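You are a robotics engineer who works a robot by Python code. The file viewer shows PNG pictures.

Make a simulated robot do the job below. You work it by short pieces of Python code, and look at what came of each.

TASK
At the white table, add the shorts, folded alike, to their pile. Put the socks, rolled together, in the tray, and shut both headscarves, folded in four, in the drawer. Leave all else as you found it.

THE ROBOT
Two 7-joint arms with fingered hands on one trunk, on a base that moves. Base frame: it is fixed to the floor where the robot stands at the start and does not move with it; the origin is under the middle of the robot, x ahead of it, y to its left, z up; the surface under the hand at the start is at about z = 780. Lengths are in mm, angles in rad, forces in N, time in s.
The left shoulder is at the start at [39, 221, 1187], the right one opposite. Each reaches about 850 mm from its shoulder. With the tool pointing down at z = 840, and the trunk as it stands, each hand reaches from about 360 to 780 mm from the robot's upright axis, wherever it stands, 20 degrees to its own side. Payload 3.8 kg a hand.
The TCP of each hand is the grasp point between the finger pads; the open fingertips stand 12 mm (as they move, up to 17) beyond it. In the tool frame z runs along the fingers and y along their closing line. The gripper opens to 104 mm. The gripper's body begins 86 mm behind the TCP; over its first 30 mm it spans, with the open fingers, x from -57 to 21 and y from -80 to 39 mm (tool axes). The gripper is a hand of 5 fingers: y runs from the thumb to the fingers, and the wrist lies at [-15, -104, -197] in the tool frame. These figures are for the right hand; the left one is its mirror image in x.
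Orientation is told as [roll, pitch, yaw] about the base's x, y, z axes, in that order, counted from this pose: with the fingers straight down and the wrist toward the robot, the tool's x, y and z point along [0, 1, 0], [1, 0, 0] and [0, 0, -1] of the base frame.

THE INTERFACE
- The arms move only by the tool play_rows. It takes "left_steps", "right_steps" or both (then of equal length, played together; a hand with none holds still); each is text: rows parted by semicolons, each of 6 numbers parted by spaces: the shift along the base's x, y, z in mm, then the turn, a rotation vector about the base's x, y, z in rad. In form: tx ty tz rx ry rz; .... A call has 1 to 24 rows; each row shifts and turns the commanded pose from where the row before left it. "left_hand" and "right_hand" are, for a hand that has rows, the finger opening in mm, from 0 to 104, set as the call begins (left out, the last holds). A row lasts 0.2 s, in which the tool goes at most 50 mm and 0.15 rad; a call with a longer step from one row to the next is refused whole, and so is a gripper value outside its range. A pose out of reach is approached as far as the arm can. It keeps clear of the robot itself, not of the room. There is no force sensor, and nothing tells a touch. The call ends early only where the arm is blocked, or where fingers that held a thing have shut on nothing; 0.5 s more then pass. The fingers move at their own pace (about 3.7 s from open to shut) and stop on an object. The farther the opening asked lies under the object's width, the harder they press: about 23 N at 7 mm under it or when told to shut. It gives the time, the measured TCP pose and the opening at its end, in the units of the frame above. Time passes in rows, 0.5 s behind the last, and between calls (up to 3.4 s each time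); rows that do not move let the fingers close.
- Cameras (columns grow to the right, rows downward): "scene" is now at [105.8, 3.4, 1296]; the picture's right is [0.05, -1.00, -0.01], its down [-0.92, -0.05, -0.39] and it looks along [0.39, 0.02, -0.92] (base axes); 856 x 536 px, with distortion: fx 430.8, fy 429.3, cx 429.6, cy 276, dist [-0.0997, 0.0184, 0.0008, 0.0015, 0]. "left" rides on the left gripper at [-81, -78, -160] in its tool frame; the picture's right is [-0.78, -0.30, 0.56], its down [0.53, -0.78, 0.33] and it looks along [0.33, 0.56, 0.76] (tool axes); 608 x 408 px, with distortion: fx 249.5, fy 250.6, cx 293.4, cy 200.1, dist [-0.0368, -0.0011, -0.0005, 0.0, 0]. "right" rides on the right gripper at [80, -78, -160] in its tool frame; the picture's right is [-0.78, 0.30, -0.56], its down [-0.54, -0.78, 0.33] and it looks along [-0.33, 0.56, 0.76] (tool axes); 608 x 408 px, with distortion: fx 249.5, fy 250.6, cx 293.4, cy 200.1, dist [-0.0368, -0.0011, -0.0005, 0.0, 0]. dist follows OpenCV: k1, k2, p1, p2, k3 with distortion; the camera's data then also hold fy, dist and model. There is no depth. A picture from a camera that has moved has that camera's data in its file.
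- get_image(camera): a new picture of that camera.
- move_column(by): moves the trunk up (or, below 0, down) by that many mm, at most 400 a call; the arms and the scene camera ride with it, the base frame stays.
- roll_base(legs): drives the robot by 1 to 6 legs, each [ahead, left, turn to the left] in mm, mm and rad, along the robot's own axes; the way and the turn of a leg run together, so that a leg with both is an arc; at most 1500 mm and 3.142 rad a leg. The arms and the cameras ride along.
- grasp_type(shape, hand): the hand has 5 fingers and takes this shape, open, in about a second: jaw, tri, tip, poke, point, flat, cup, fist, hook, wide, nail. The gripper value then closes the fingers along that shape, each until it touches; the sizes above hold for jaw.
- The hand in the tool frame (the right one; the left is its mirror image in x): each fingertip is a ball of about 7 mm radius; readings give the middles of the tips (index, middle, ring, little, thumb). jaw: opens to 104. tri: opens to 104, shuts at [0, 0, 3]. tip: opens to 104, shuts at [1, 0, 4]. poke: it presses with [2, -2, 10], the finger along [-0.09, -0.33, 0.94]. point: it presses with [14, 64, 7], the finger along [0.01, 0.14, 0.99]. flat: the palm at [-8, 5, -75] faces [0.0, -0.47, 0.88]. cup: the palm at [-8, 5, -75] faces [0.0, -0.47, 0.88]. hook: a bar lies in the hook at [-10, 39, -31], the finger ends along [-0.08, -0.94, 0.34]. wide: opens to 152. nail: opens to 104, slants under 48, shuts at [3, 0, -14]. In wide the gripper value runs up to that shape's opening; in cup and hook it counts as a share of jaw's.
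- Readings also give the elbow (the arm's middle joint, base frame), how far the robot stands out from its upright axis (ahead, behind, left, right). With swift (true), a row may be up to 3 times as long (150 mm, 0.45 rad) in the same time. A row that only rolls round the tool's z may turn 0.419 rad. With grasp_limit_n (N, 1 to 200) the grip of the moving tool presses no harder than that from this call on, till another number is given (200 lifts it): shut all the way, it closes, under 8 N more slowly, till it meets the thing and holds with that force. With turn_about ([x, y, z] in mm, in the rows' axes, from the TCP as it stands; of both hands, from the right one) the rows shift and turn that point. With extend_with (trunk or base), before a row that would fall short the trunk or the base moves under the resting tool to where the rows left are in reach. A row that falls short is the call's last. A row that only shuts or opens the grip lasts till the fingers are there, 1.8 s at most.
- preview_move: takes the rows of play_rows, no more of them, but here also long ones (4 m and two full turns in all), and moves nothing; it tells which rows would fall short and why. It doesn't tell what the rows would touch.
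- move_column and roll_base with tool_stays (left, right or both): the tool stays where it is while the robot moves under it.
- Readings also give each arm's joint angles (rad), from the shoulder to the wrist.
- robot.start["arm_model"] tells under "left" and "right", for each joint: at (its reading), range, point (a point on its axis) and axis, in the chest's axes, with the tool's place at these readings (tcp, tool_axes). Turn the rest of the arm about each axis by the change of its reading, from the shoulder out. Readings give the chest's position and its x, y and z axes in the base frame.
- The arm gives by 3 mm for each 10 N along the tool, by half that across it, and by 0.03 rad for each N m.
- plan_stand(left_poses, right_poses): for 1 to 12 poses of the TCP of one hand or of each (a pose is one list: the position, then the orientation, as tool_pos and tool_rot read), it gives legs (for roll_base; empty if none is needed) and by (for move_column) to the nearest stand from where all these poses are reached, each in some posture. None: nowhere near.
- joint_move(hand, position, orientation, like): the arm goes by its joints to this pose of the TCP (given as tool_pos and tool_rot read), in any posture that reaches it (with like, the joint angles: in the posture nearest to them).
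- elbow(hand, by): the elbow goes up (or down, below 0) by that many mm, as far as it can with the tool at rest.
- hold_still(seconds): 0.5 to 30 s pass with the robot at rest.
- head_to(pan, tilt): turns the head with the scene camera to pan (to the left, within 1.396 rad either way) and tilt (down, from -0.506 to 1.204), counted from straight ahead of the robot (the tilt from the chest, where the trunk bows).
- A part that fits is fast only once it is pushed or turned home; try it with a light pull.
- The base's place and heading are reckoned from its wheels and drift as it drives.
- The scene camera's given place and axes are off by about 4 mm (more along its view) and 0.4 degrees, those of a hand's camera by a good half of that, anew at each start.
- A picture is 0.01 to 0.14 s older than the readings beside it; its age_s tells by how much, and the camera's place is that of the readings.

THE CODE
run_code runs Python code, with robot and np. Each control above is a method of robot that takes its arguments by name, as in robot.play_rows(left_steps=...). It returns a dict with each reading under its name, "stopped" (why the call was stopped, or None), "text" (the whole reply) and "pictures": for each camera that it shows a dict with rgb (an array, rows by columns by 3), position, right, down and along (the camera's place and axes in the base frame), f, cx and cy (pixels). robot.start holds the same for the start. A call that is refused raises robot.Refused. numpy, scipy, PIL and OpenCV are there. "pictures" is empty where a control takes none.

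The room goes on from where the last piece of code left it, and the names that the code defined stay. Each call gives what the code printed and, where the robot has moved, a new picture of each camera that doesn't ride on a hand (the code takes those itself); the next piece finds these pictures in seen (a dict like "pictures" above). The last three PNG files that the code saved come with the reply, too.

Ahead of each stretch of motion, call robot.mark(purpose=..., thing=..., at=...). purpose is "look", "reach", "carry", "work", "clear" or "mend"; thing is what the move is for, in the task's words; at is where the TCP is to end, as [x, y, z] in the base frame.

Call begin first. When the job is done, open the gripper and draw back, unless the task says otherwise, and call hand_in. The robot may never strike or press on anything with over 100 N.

Request:
begin()

```text
The code runs in /workdir/runs/start0.
time: 0.0
left_tool_pos: [363.8, 279.3, 886.7]
left_tool_rot: [0.005, 0.005, -0.007]
left_gripper_width: 103.6
left_shape: jaw
left_fingertips: [[-5.4, 58.2, 3.4], [11.0, 59.0, 4.0], [28.3, 60.0, 0.7], [42.9, 56.9, -19.8], [-0.3, -58.9, 2.4]]
left_joint angles: [-0.274, 0.501, 0.23, 2.498, 0.457, -1.478, 0.26]
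left_elbow: [-27.1, 367.1, 941.0]
right_tool_pos: [577.0, -156.4, 880.4]
right_tool_rot: [-0.003, 0.0, -0.005]
right_gripper_width: 103.6
right_shape: jaw
right_fingertips: [[5.1, 58.5, 2.6], [-10.9, 59.0, 4.9], [-27.7, 59.0, -0.3], [-44.1, 57.4, -19.6], [0.2, -58.3, 2.8]]
right_joint angles: [0.564, 0.234, -0.333, 1.721, 0.154, -1.473, 0.361]
right_elbow: [192.0, -280.0, 944.0]
trunk travel left (down, up): [-263.0, 194.0]
robot x, y, heading: [-1.2, 0.6, -0.003]
stands out: [650.0, 320.0, 440.0, 340.0]
chest position: [-0.9, 0.1, 1191.0]
chest axes: [[0.995, 0.0, -0.0997], [0.0, 1.0, 0.0], [0.0997, 0.0, 0.995]]
head pan, tilt: [0.052, 1.068]
at 0 s; pictures: scene
```

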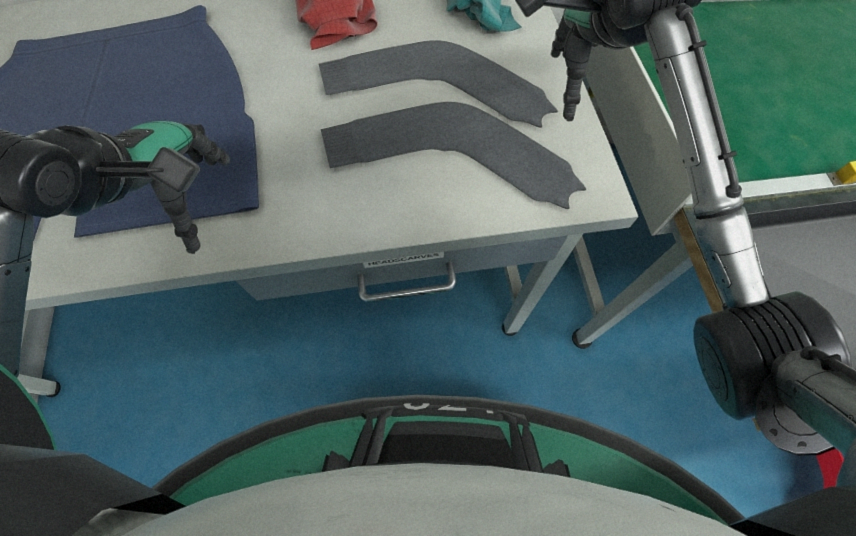

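```python
import numpy as np, cv2
from PIL import Image
print(robot.start.keys())
print(robot.start['arm_model'])
def save(p,name,scale=1):
    im=Image.fromarray(p['rgb'])
    if scale!=1: im=im.resize((int(im.width*scale),int(im.height*scale)),Image.LANCZOS)
    im.save(name)
s0=robot.start['pictures']['scene']
print({k:v for k,v in s0.items() if k!='rgb'})
l=robot.get_image(camera='left'); r=robot.get_image(camera='right')
print(l.keys())
l0=l['pictures']['left']; r0=r['pictures']['right']
save(l0,'l0.png',1.5); save(r0,'r0.png',1.5)
robot.mark(purpose='look',thing='white table',at=[577,-156,880])
h=robot.head_to(pan=0.15,tilt=0.7)
print(h['text'])
```

```text
dict_keys(['stopped', 'text', 'time', 'left_tool_pos', 'left_tool_rot', 'left_gripper_width', 'left_shape', 'left_fingertips', 'left_joint angles', 'left_elbow', 'right_tool_pos', 'right_tool_rot', 'right_gripper_width', 'right_shape', 'right_fingertips', 'right_joint angles', 'right_elbow', 'trunk travel left (down, up)', 'robot x, y, heading', 'stands out', 'chest position', 'chest axes', 'head pan, tilt', 'pictures', 'arm_model'])
{'left': {'at': [-0.27419, 0.50073, 0.23003, 2.49687, 0.4578, -1.47829, 0.25988], 'range': [[-1.15192, 2.96706], [-0.40143, 2.56563], [-2.56563, 2.56563], [0.03491, 2.51327], [-2.86234, 2.86234], [-2.00713, 2.00713], [-3.00197, 3.00197]], 'point': [[39.8, 152.0, 0.2], [39.8, 221.0, 0.3], [19.0, 263.1, -73.7], [-1.0, 367.2, -251.0], [98.6, 352.8, -208.9], [270.5, 294.0, -79.6], [307.6, 294.0, -120.2]], 'axis': [[0.0, -1.0, 0.0], [0.9627, 0.0, -0.2707], [0.2375, -0.4801, 0.8444], [0.093, -0.8541, -0.5118], [-0.7709, 0.2636, -0.5799], [-0.1951, -0.9643, -0.1789], [-0.6749, -0.0004, 0.7379]], 'slides': [False, False, False, False, False, False, False], 'tcp': [393.1, 279.4, -266.1], 'tool_axes':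 [[0.0057, 1.0, 0.0057], [0.9955, -0.0062, 0.095], [0.095, 0.0051, -0.9955]]}, 'right': {'at': [0.56444, 0.23475, -0.33318, 1.72072, 0.15394, -1.47253, 0.36111], 'range': [[-1.15192, 2.96706], [-0.40143, 2.56563], [-2.56563, 2.56563], [0.03491, 2.51327], [-2.86234, 2.86234], [-2.00713, 2.00713], [-3.00197, 3.00197]], 'point': [[39.8, -152.1, 0.2], [39.8, -221.2, 0.2], [85.4, -241.5, -71.8], [216.6, -279.6, -226.6], [314.4, -248.4, -190.0], [482.1, -170.5, -65.3], [519.4, -170.7, -105.7]], 'axis': [[0.0, -1.0, 0.0], [-0.8448, 0.0, -0.5351], [0.5204, -0.2325, -0.8216], [0.1587, -0.9191, 0.3606], [0.7518, 0.3492, 0.5593], [0.255, -0.9362, 0.2419], [0.6789, -0.0048, -0.7342]], 'slides': [False, False, False, False, False, False, False], 'tcp': [605.9, -156.5, -251.1], 'tool_axes': [[0.0048, 1.0, -0.0021], [0.9949, -0.0045, 0.1003], [0.1003, -0.0026, -0.995]]}}
{'position': array([ 105.8,    3.4, 1296. ]), 'right': array([ 0.0514, -0.9987, -0.0051]), 'down': array([-0.919 , -0.0453, -0.3915]), 'along': array([ 0.3908,  0.0248, -0.9202]), 'f': 430.8, 'cx': 429.6, 'cy': 276.0, 'fy': 429.3, 'dist': array([-0.0997,  0.0184,  0.0008,  0.0015,  0.    ]), 'model': 'radial', 'age_s': 0.09}
dict_keys(['stopped', 'text', 'taken', 'pictures'])
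time: 1.2
left_tool_pos: [363.8, 279.3, 886.7]
left_tool_rot: [0.005, 0.005, -0.007]
left_gripper_width: 103.6
left_shape: jaw
left_fingertips: [[-5.4, 58.2, 3.4], [11.0, 59.0, 4.0], [28.3, 60.0, 0.7], [42.9, 56.9, -19.8], [-0.3, -58.9, 2.4]]
left_joint angles: [-0.274, 0.501, 0.23, 2.498, 0.457, -1.478, 0.26]
left_elbow: [-27.1, 367.1, 941.0]
right_tool_pos: [577.0, -156.4, 880.4]
right_tool_rot: [-0.003, 0.0, -0.005]
right_gripper_width: 103.6
right_shape: jaw
right_fingertips: [[5.1, 58.5, 2.6], [-10.9, 59.0, 4.9], [-27.7, 59.0, -0.3], [-44.1, 57.4, -19.6], [0.2, -58.3, 2.8]]
right_joint angles: [0.564, 0.234, -0.333, 1.721, 0.154, -1.473, 0.361]
right_elbow: [192.0, -280.0, 944.0]
trunk travel left (down, up): [-263.0, 194.0]
robot x, y, heading: [-1.2, 0.6, -0.003]
stands out: [650.0, 320.0, 440.0, 340.0]
chest position: [-0.9, 0.1, 1191.0]
chest axes: [[0.995, 0.0, -0.0997], [0.0, 1.0, 0.0], [0.0997, 0.0, 0.995]]
head pan, tilt: [0.15, 0.7]
at 1 s; pictures: scene, l0.png, r0.png
```

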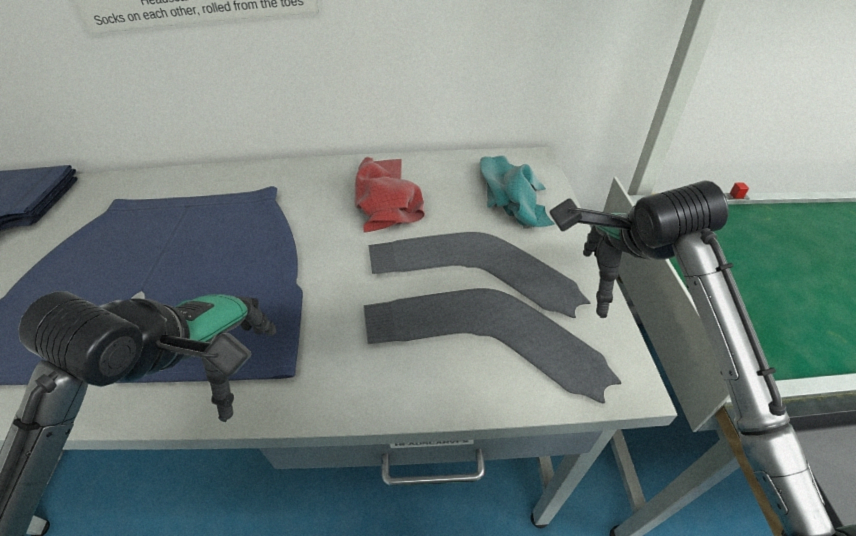

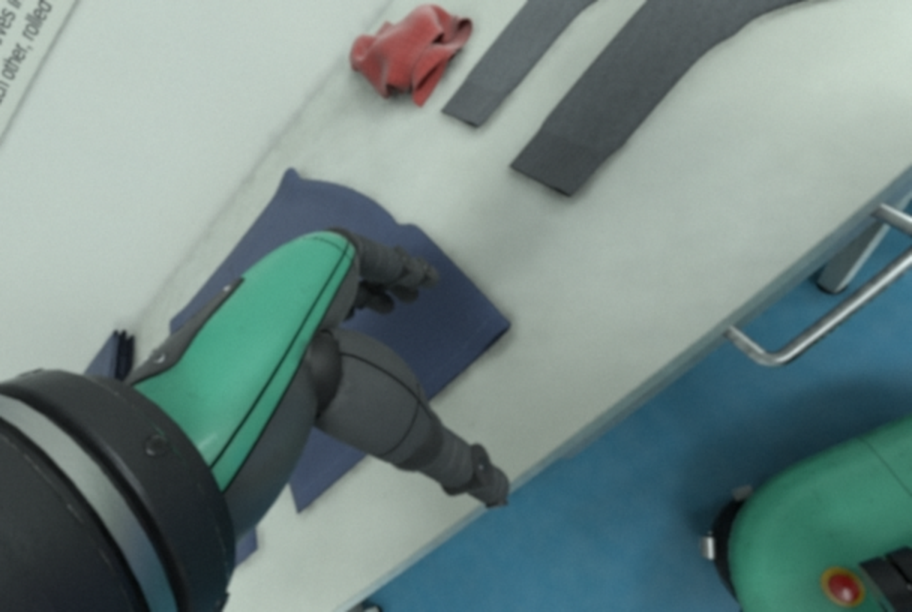

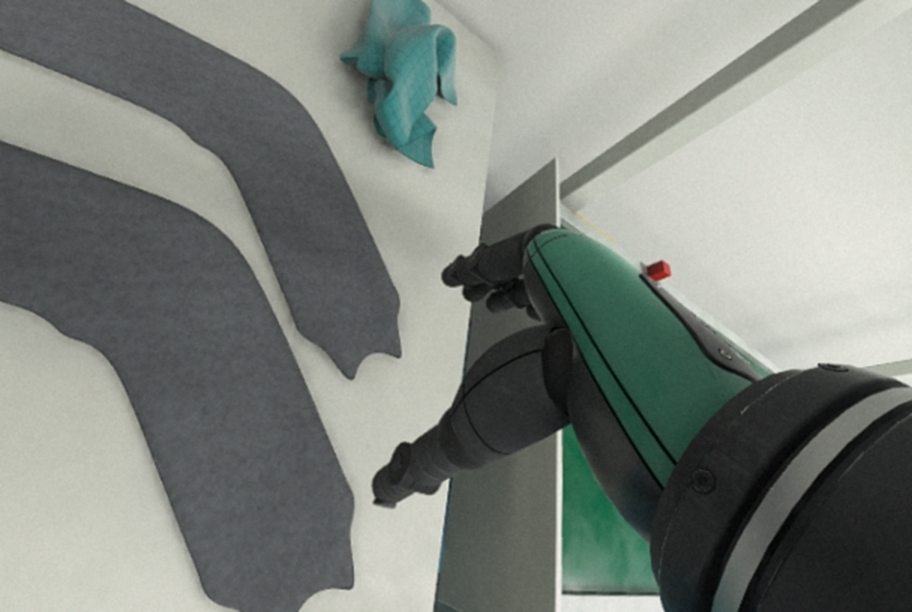

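```python
sA=seen['scene']
save(sA,'sA.png',2)
h=robot.head_to(pan=0.55,tilt=0.35)
sB=robot.get_image(camera='scene')['pictures']['scene']
save(sB,'sB.png',2)
h=robot.head_to(pan=0.75,tilt=0.75)
sC=robot.get_image(camera='scene')['pictures']['scene']
save(sC,'sC.png',2)
```

```text
at 4 s; pictures: scene, sA.png, sB.png, sC.png
```

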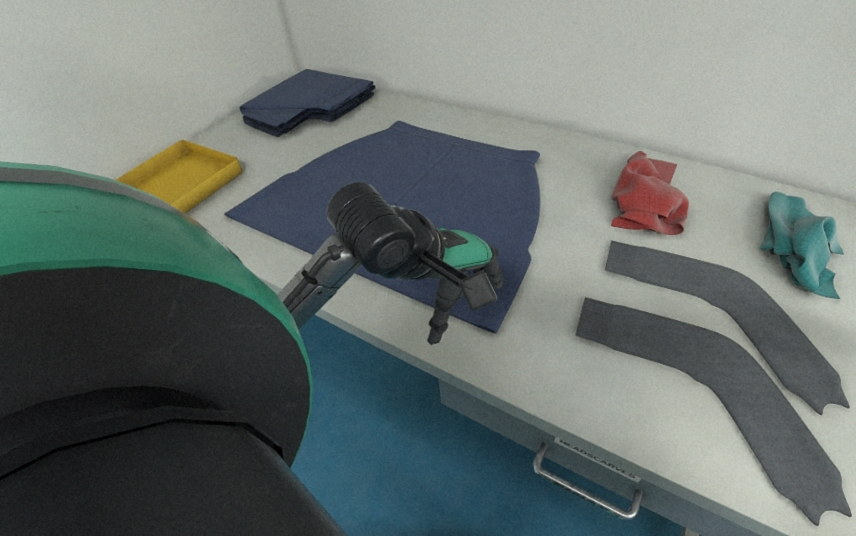

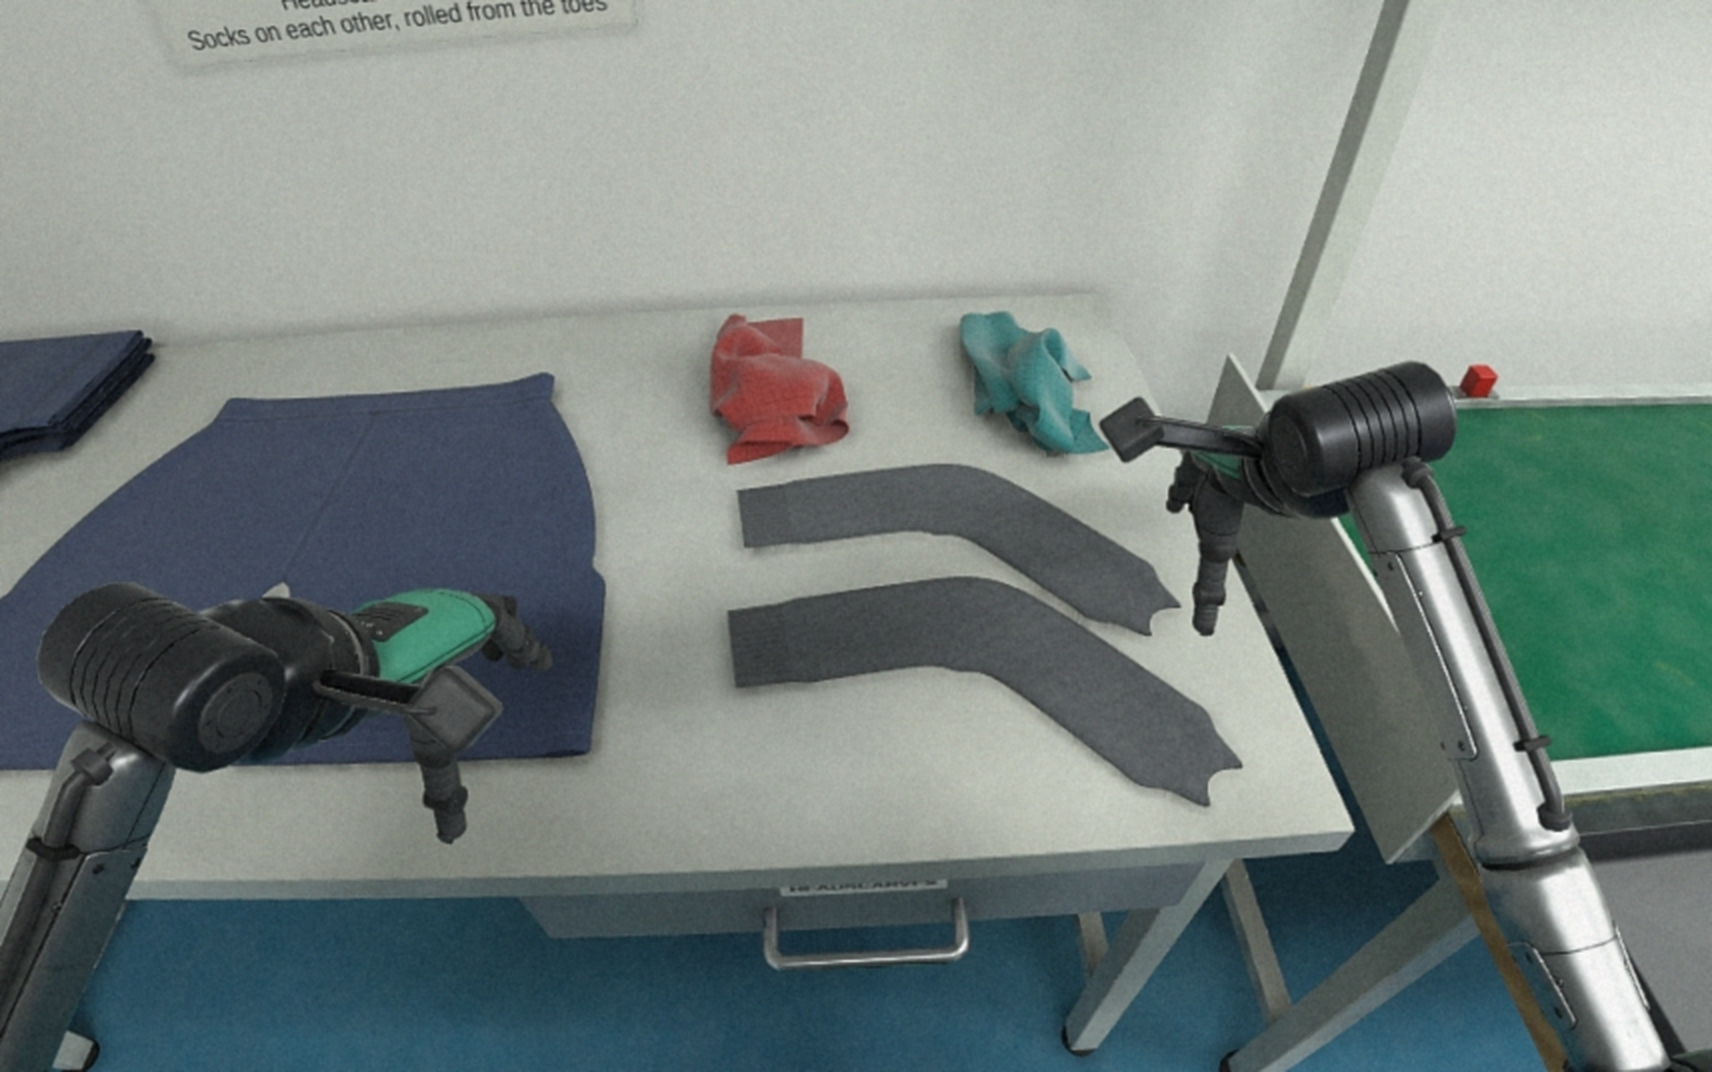

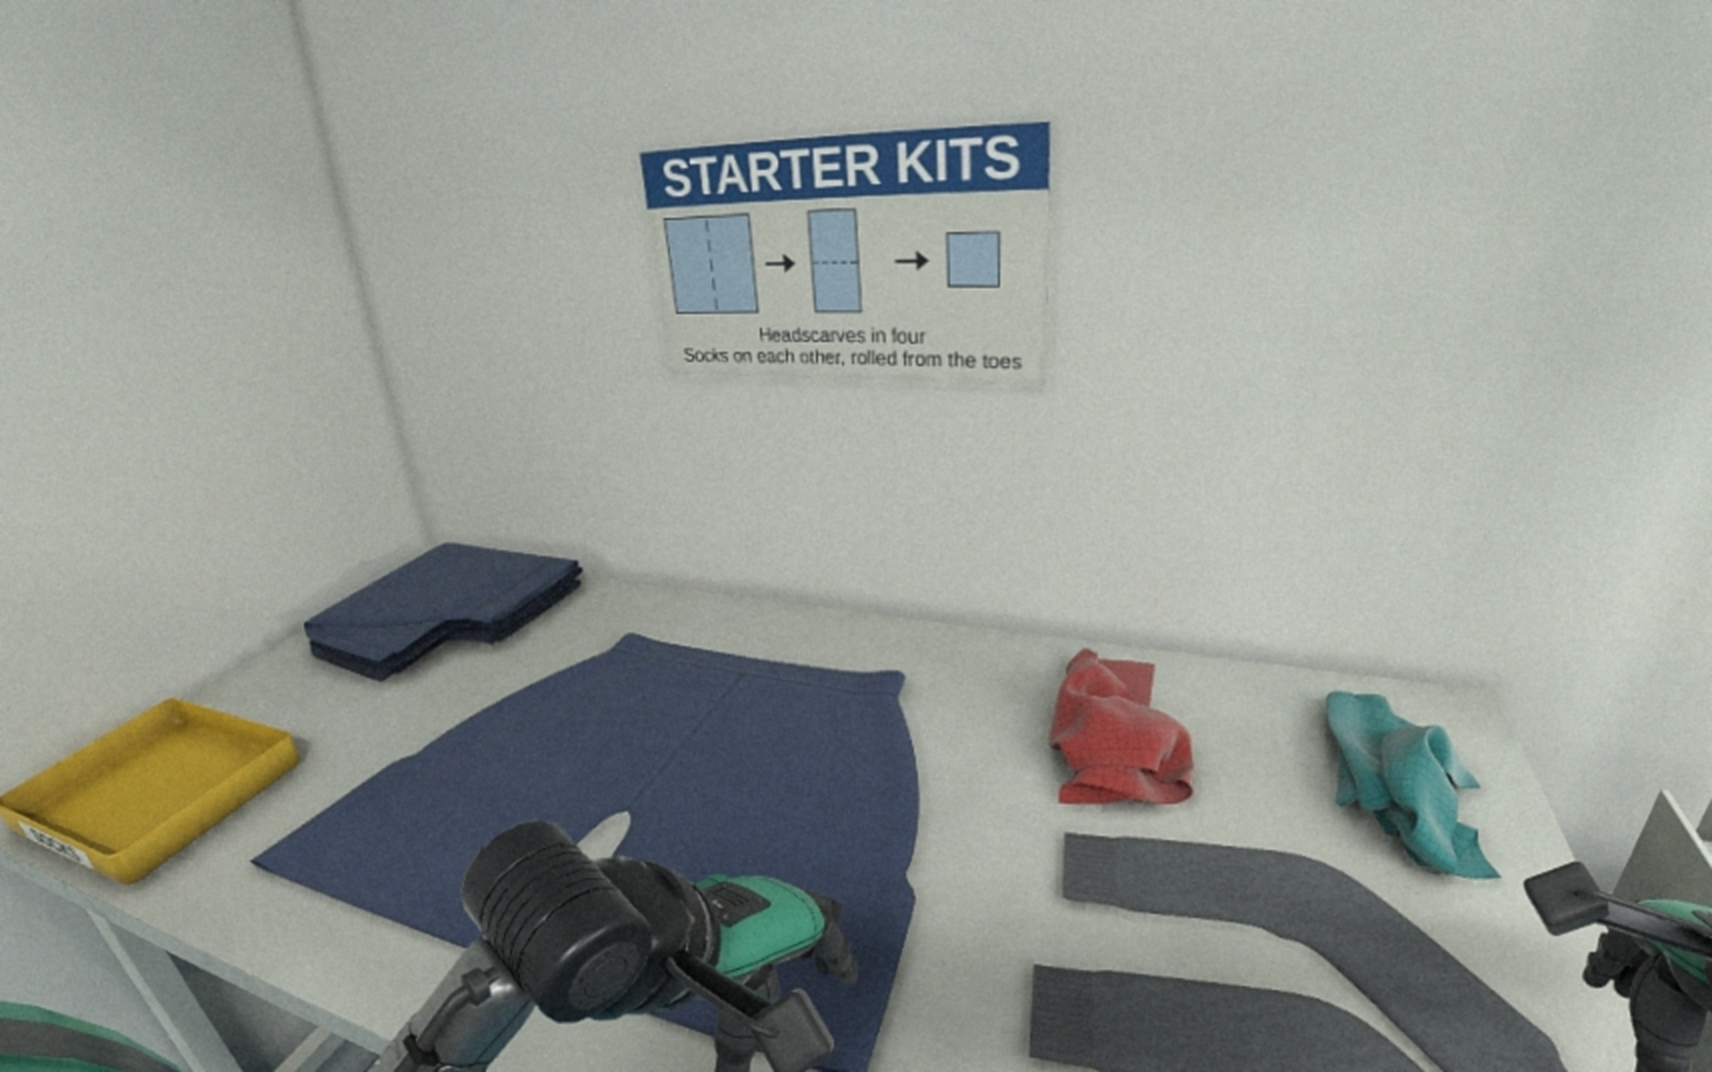

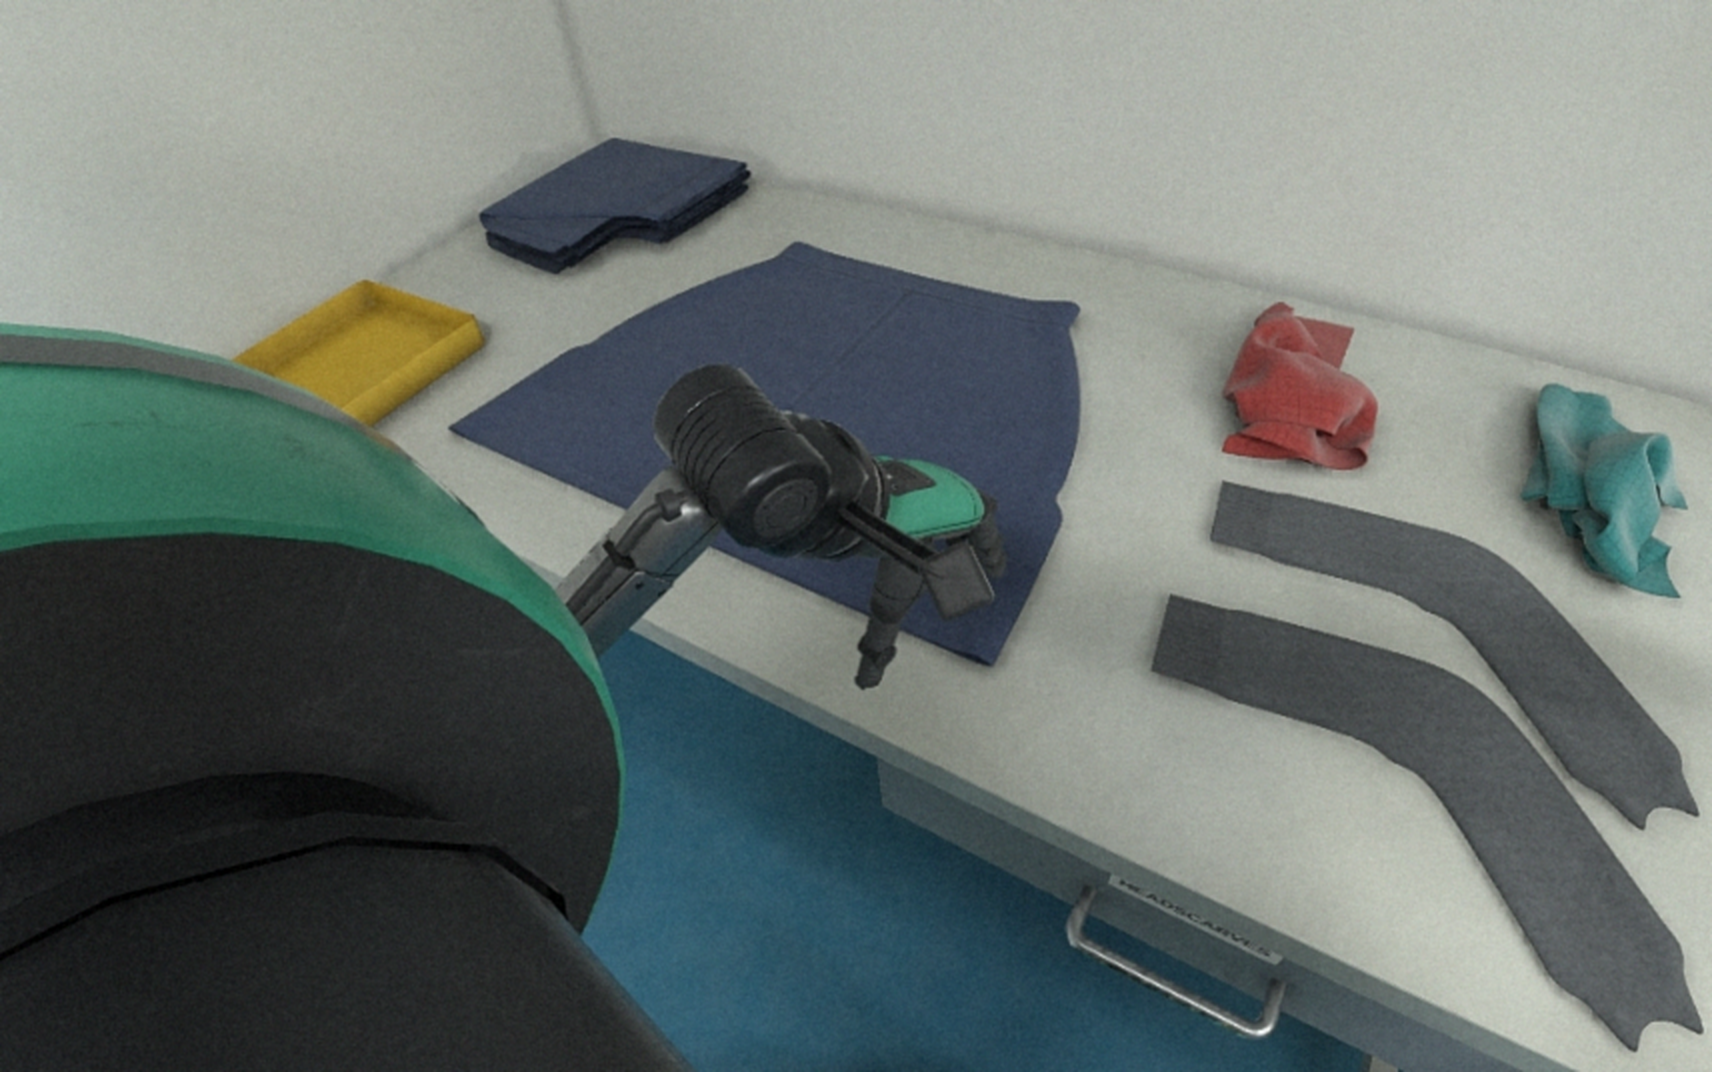

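```python
def K(p): return np.array([[p['f'],0,p['cx']],[0,p.get('fy',p['f']),p['cy']],[0,0,1.]])
def Rc(p): return np.array([p['right'],p['down'],p['along']])
def ray(p,u,v):
    x=cv2.undistortPointsIter(np.array([[[u,v]]],float),K(p),np.array(p['dist']),None,None,(3,50,1e-9))[0,0]
    d=Rc(p).T@np.array([x[0],x[1],1]); return d/np.linalg.norm(d)
def onz(p,u,v,z=780):
    d=ray(p,u,v); o=np.array(p['position']); return o+d*(z-o[2])/d[2]
def proj(p,P):
    P=np.atleast_2d(np.array(P,float)); c=(P-np.array(p['position']))@Rc(p).T
    x=c[:,0]/c[:,2]; y=c[:,1]/c[:,2]; k1,k2,p1,p2,k3=p['dist']; r2=x*x+y*y
    f=1+k1*r2+k2*r2**2+k3*r2**3
    xd=x*f+2*p1*x*y+p2*(r2+2*x*x); yd=y*f+p1*(r2+2*y*y)+2*p2*x*y
    uv=np.stack([p['f']*xd+p['cx'],p.get('fy',p['f'])*yd+p['cy']],1)
    uv[(c[:,2]<=0)|(r2>4)]=-1000
    return uv
def tri(obs):
    A=np.zeros((3,3));b=np.zeros(3)
    for p,u,v in obs:
        d=ray(p,u,v);M=np.eye(3)-np.outer(d,d);A+=M;b+=M@np.array(p['position'])
    X=np.linalg.solve(A,b)
    res=[np.linalg.norm(np.cross(X-np.array(p['position']),ray(p,u,v))) for p,u,v in obs]
    return X.round(1),np.round(res,1)
def ortho(p,xr,yr,z=780,s=1.0,name=None,grid=50,gain=1.0,marks=None):
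    xs=np.arange(xr[1],xr[0],-1/s); ys=np.arange(yr[1],yr[0],-1/s)
    Y,X=np.meshgrid(ys,xs); P=np.stack([X.ravel(),Y.ravel(),np.full(X.size,z)],1)
    uv=proj(p,P).astype(np.float32)
    im=cv2.remap(p['rgb'],uv[:,0].reshape(X.shape),uv[:,1].reshape(X.shape),cv2.INTER_CUBIC)
    im=np.clip(im*gain,0,255).astype(np.uint8).copy()
    if grid:
        ov=im.copy()
        for x in range(int(np.ceil(xr[0]/grid))*grid,int(xr[1])+1,grid):
            r=int(round((xr[1]-x)*s)); cv2.line(ov,(0,r),(im.shape[1],r),(255,255,0),1)
        for y in range(int(np.ceil(yr[0]/grid))*grid,int(yr[1])+1,grid):
            c=int(round((yr[1]-y)*s)); cv2.line(ov,(c,0),(c,im.shape[0]),(255,255,0),1)
        im=cv2.addWeighted(ov,0.25,im,0.75,0)
        for x in range(int(np.ceil(xr[0]/grid))*grid,int(xr[1])+1,grid):
            r=int(round((xr[1]-x)*s)); cv2.putText(im,str(x),(2,r-2),0,0.4,(255,0,0),1)
        for y in range(int(np.ceil(yr[0]/grid))*grid,int(yr[1])+1,grid):
            c=int(round((yr[1]-y)*s)); cv2.putText(im,str(y),(c+2,12),0,0.4,(255,0,0),1)
    if marks is not None:
        for m in marks:
            cv2.circle(im,(int(round((yr[1]-m[1])*s)),int(round((xr[1]-m[0])*s))),3,(0,255,0),-1)
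    if name: Image.fromarray(im).save(name)
    return im
def crop(p,box,s,name,gain=1.0,gamma=1.0):
    a=p['rgb'][box[1]:box[3],box[0]:box[2]].astype(float)/255
    a=np.clip((a**gamma)*gain,0,1)
    im=Image.fromarray((a*255).astype(np.uint8)); im=im.resize((int(im.width*s),int(im.height*s)),Image.BICUBIC); im.save(name)
print(tri([(sA,735/2,686/2),(l0,570/1.5,196/1.5)]))
print(tri([(sA,728/2,611/2),(l0,510/1.5,165/1.5)]))
print(tri([(sA,591/2,752/2),(l0,511/1.5,324/1.5)]))
print(tri([(sA,1151/2,635/2),(r0,352/1.5,379/1.5)]))
print(tri([(sA,1180/2,607/2),(r0,401/1.5,356/1.5)]))
print(tri([(sA,1242/2,767/2),(r0,354/1.5,587/1.5)]))
ortho(sB,(250,1050),(-350,1300),name='oB.png')
ortho(sA,(250,1050),(-450,800),name='oA.png',s=1.2)
crop(sB,(130,250,310,360),8,'pile.png',gain=1.6,gamma=0.8)
```

```text
(array([491.2, 172. , 781. ]), array([1.3, 1.3]))
(array([565.5, 196.6, 778.8]), array([1.6, 1.6]))
(array([424. , 266.4, 773.1]), array([0.1, 0.1]))
(array([ 585.2, -146.5,  783.2]), array([0.2, 0.2]))
(array([ 620.9, -174.7,  781.1]), array([1., 1.]))
(array([ 471.1, -202.7,  783. ]), array([0.5, 0.5]))
at 4 s; pictures: oB.png, oA.png, pile.png
```

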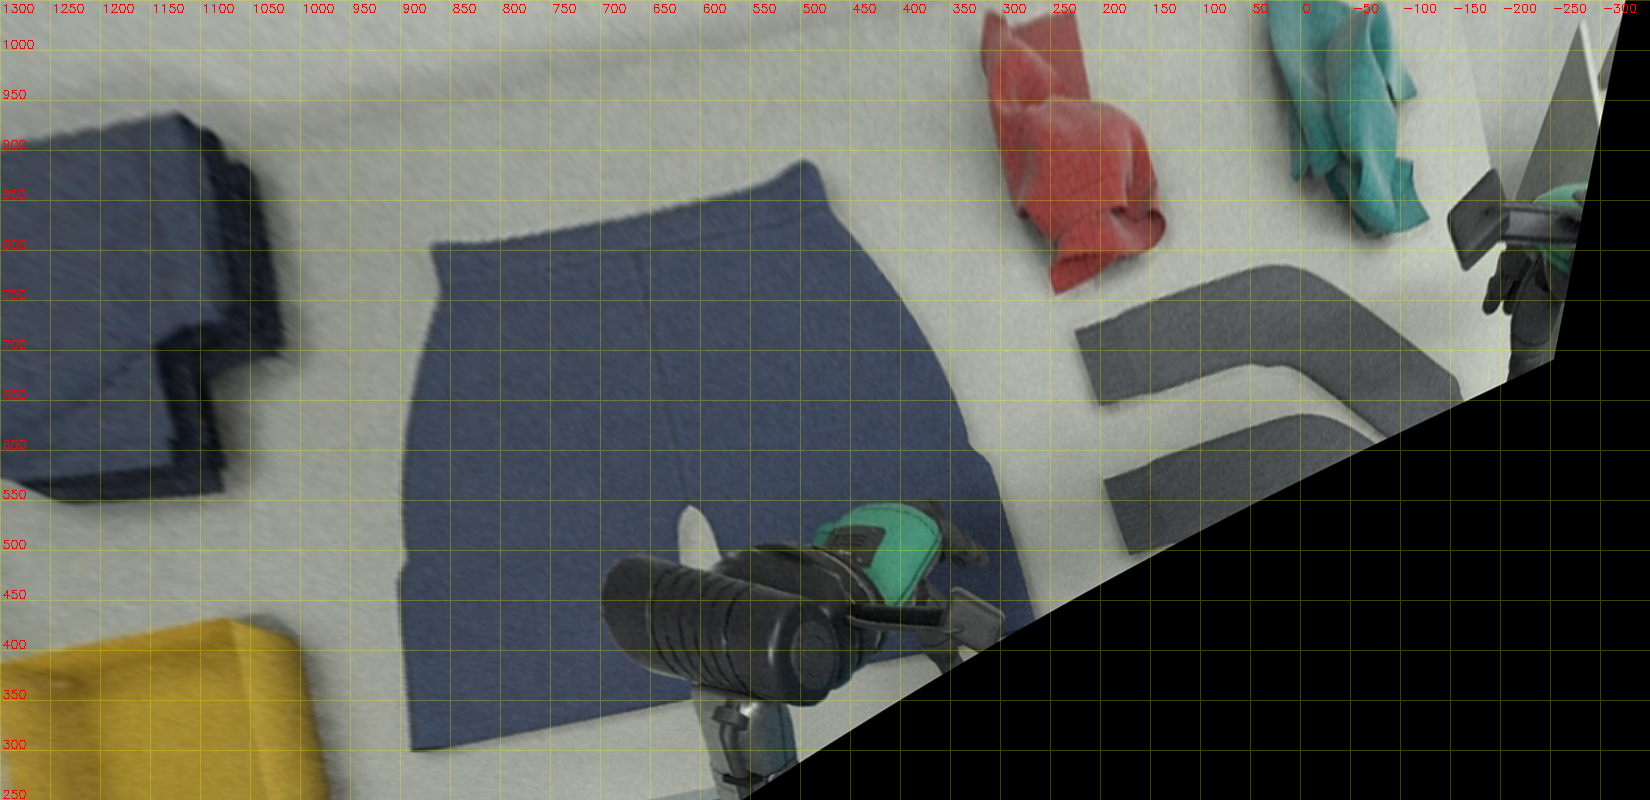

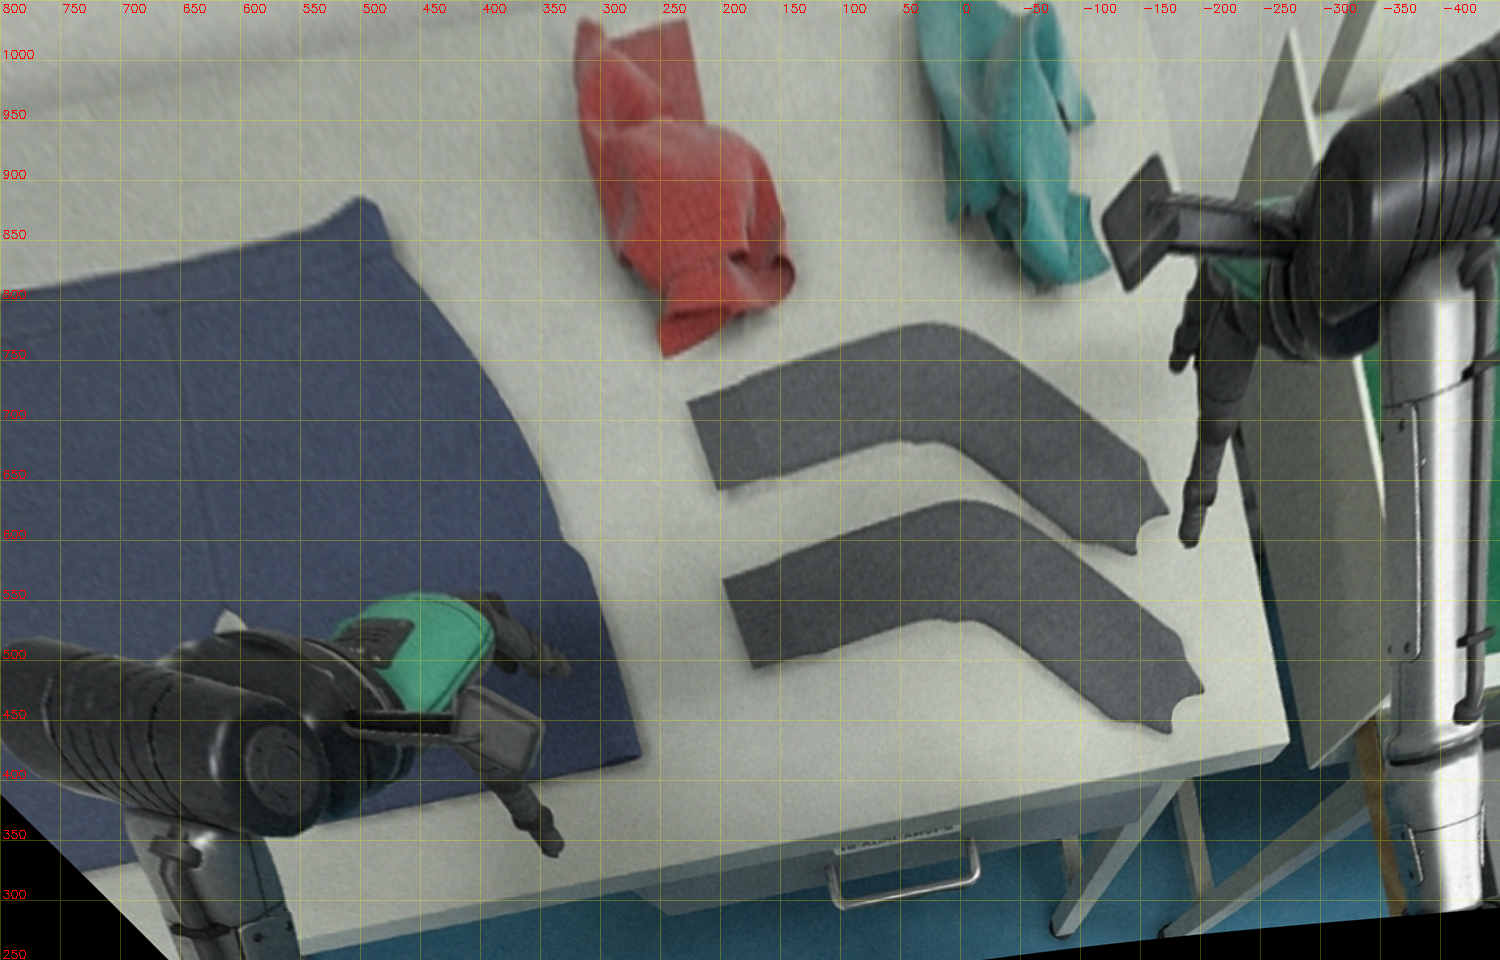

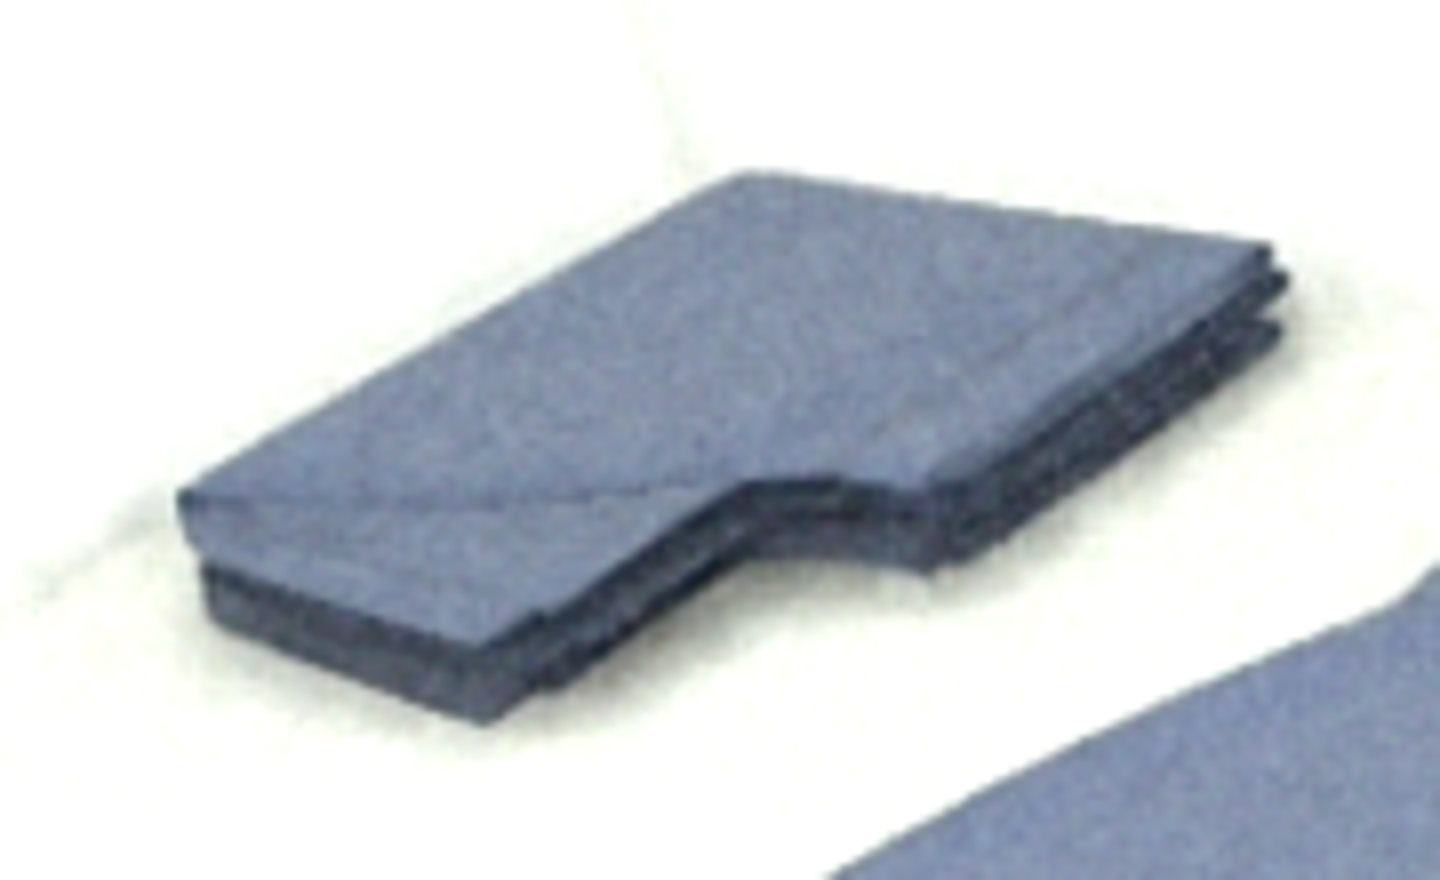

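```python
from scipy.spatial.transform import Rotation as Rot
# front edge
E=[onz(sA,1352/2,830/2),onz(sA,1000/2,852/2),onz(sA,600/2,872/2),onz(sA,150/2,880/2)]
E2=[onz(sC,640/2,612/2),onz(sC,1000/2,790/2),onz(sC,1400/2,975/2)]
print(np.round(E,0),np.round(E2,0))
E=np.array(E); a=np.polyfit(E[:,1],E[:,0],1); print(a,np.arctan(-a[0]))
A=0.2
def T2B(u,v,z=None):
    x=u*np.cos(A)-v*np.sin(A); y=u*np.sin(A)+v*np.cos(A)
    return np.array([x,y]) if z is None else np.array([x,y,z])
def B2T(P):
    P=np.array(P,float); Q=P.copy(); Q[...,0]=P[...,0]*np.cos(A)+P[...,1]*np.sin(A); Q[...,1]=-P[...,0]*np.sin(A)+P[...,1]*np.cos(A); return Q
print(B2T(E).round(0))
for nm,p,u,v in [('waistL',sB,629,633),('waistR',sB,903,672),('hemL',sB,251,861),('crotch',sB,627,811),('hemR',sA,591,752),('farR',sA,1100,294),('pile_bot_near',sB,382,681),('pile_bot_nl',sB,312,655),('pile bot far',sB,581,584),('tray',sB,128,884),('tray',sB,299,762),('wallcorner',sB,432,540)]:
    print(nm,B2T(onz(p,u/2,v/2)).round(0))
for z in (200,250,300,350): print('base front',z,onz(s0,430,397,z).round(0))
print(tri([(s0,362,295),(l0,775/1.5,360/1.5)]))
for poses in [([list(T2B(950,660,790))+[0,0,A]],[list(T2B(950,330,790))+[0,0,A]]),([list(T2B(1050,660,790))+[0,0,A]],[list(T2B(1050,330,790))+[0,0,A]])]:
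    try: print(robot.plan_stand(left_poses=poses[0],right_poses=poses[1])['text'])
    except Exception as e: print(e)
```

```text
[[ 431. -273.  780.]
 [ 387.  -34.  780.]
 [ 334.  225.  780.]
 [ 269.  539.  780.]] [[280. 519. 780.]
 [344. 200. 780.]
 [398. -54. 780.]]
[-2.00304584e-01  3.78221231e+02] 0.19768841217342173
[[ 369. -353.  780.]
 [ 372. -110.  780.]
 [ 372.  154.  780.]
 [ 371.  474.  780.]]
waistL [960. 689. 780.]
waistR [969. 302. 780.]
hemL [469. 809. 780.]
crotch [655. 489. 780.]
hemR [464. 174. 780.]
farR [1091. -357.  780.]
pile_bot_near [762. 942. 780.]
pile_bot_nl [ 781. 1101.  780.]
pile bot far [1069.  849.  780.]
tray [400. 905. 780.]
tray [600. 901. 780.]
wallcorner [1146. 1237.  780.]
base front 200 [244.  15. 200.]
base front 250 [238.  15. 250.]
base front 300 [231.  14. 300.]
base front 350 [225.  14. 350.]
(array([326. , 120.2, 690.5]), array([0.9, 0.9]))
legs: [[75.0, 600.0, 0.0]]
by: -200.0
legs: None
by: None
at 4 s; pictures: scene
```

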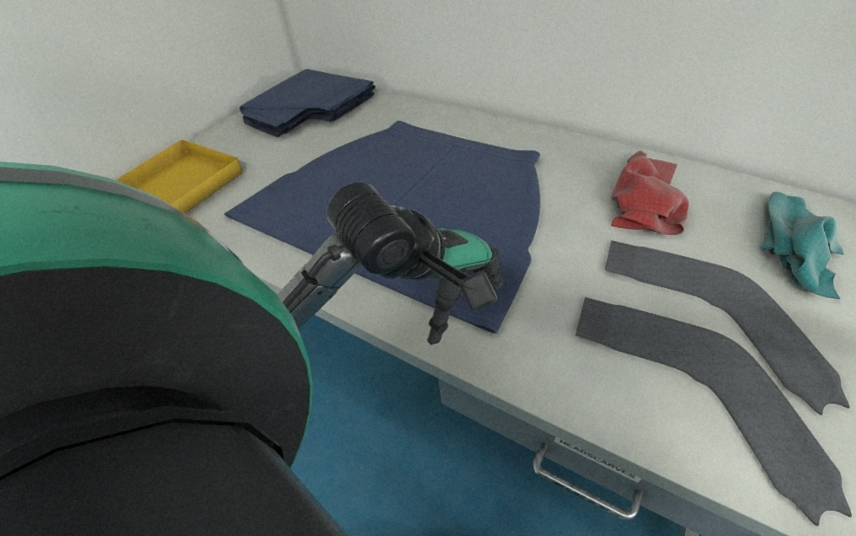

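```python
from scipy.optimize import least_squares
AM=robot.start['arm_model']
R0=np.array([[0,1,0],[1,0,0],[0,0,-1.]]).T
def rpy2R(rpy): return Rot.from_euler('xyz',rpy).as_matrix()@R0
def R2rpy(R): return Rot.from_matrix(R@R0.T).as_euler('xyz')
def rod(ax,t):
    x,y,z=ax; Kx=np.array([[0,-z,y],[z,0,-x],[-y,x,0]]); return np.eye(3)+np.sin(t)*Kx+(1-np.cos(t))*Kx@Kx
MOD={h:dict(at=np.array(AM[h]['at']),rng=np.array(AM[h]['range']),pt=np.array(AM[h]['point']),ax=np.array(AM[h]['axis'])/np.linalg.norm(AM[h]['axis'],axis=1)[:,None],tcp=np.array(AM[h]['tcp']),R=np.array(AM[h]['tool_axes']).T) for h in('left','right')}
def fk(h,q,jac=False):
    m=MOD[h]; R=np.eye(3); t=np.zeros(3); pts=[];axs=[]
    for i in range(7):
        pts.append(R@m['pt'][i]+t); axs.append(R@m['ax'][i])
        Ri=rod(m['ax'][i],q[i]-m['at'][i]); t=t+R@(m['pt'][i]-Ri@m['pt'][i]); R=R@Ri
    p=R@m['tcp']+t; Rt=R@m['R']
    if jac:
        axs=np.array(axs);pts=np.array(pts)
        return p,Rt,pts,np.vstack([np.cross(axs,p-pts).T,axs.T*300])
    return p,Rt,np.array(pts)
def ik(h,p,R,q0=None,it=80,margin=0.05):
    m=MOD[h]; q=np.array(m['at'] if q0 is None else q0,float)
    lo=m['rng'][:,0]+margin; hi=m['rng'][:,1]-margin
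    for k in range(it):
        pp,RR,pts,J=fk(h,q,True)
        e=np.r_[p-pp,Rot.from_matrix(R@RR.T).as_rotvec()*300]
        if np.linalg.norm(e)<0.3: break
        e2=e*min(1,100/np.linalg.norm(e))
        W=np.ones(7)
        for _ in range(3):
            Jw=J*W; dq=W*(Jw.T@np.linalg.solve(Jw@Jw.T+np.eye(6)*200,e2))
            bad=((q<=lo+1e-6)&(dq<0))|((q>=hi-1e-6)&(dq>0))
            if not bad.any(): break
            W[bad]=0
        q=np.clip(q+dq,lo,hi)
    return q,np.linalg.norm(e),pts
def Rz(a): return rod([0,0,1],a)
def Ry(a): return rod([0,1,0],a)
def Rx(a): return rod([1,0,0],a)
print(fk('left',MOD['left']['at'])[2].round(0))
# how the trunk might move
def rows_txt(rows): return '; '.join(' '.join(f'{x:.2f}' if i<3 else f'{x:.4f}' for i,x in enumerate(r)) for r in rows)
pv=robot.preview_move(right_steps='100 0 -80 0 0 0; 50 0 0 0 0 0; 50 0 0 0 0 0; 50 0 0 0 0 0;50 0 0 0 0 0')
print(pv)
save(s0,'s0.png',2)
```

```text
[[  40.  152.    0.]
 [  40.  221.    0.]
 [  19.  263.  -74.]
 [  -1.  367. -251.]
 [  99.  353. -209.]
 [ 270.  294.  -80.]
 [ 308.  294. -120.]]
{'stopped': None, 'text': 'right hand would fall short: row 3, 4, 5 (row 3: the arm is stretched; short by 42.0 mm and 0.0 rad; no clear posture reaches the last pose from here; it does with the base 100.0 mm ahead and 0.0 to the left and the trunk moved by -150.0; with extend_with the robot looks for a place from which the rows are in reach)\nright fingertips at the last pose, as now bent (base frame): [[935.0, -151.0, 798.0], [936.0, -168.0, 797.0], [936.0, -185.0, 801.0], [934.0, -200.0, 820.0], [818.0, -156.0, 799.0]]', 'right hand would fall short': 'row 3, 4, 5 (row 3: the arm is stretched; short by 42.0 mm and 0.0 rad; no clear posture reaches the last pose from here; it does with the base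 100.0 mm ahead and 0.0 to the left and the trunk moved by -150.0; with extend_with the robot looks for a place from which the rows are in reach)', 'right fingertips at the last pose, as now bent (base frame)': [[935.0, -151.0, 798.0], [936.0, -168.0, 797.0], [936.0, -185.0, 801.0], [934.0, -200.0, 820.0], [818.0, -156.0, 799.0]], 'pictures': {}}
at 4 s; pictures: scene, s0.png
```

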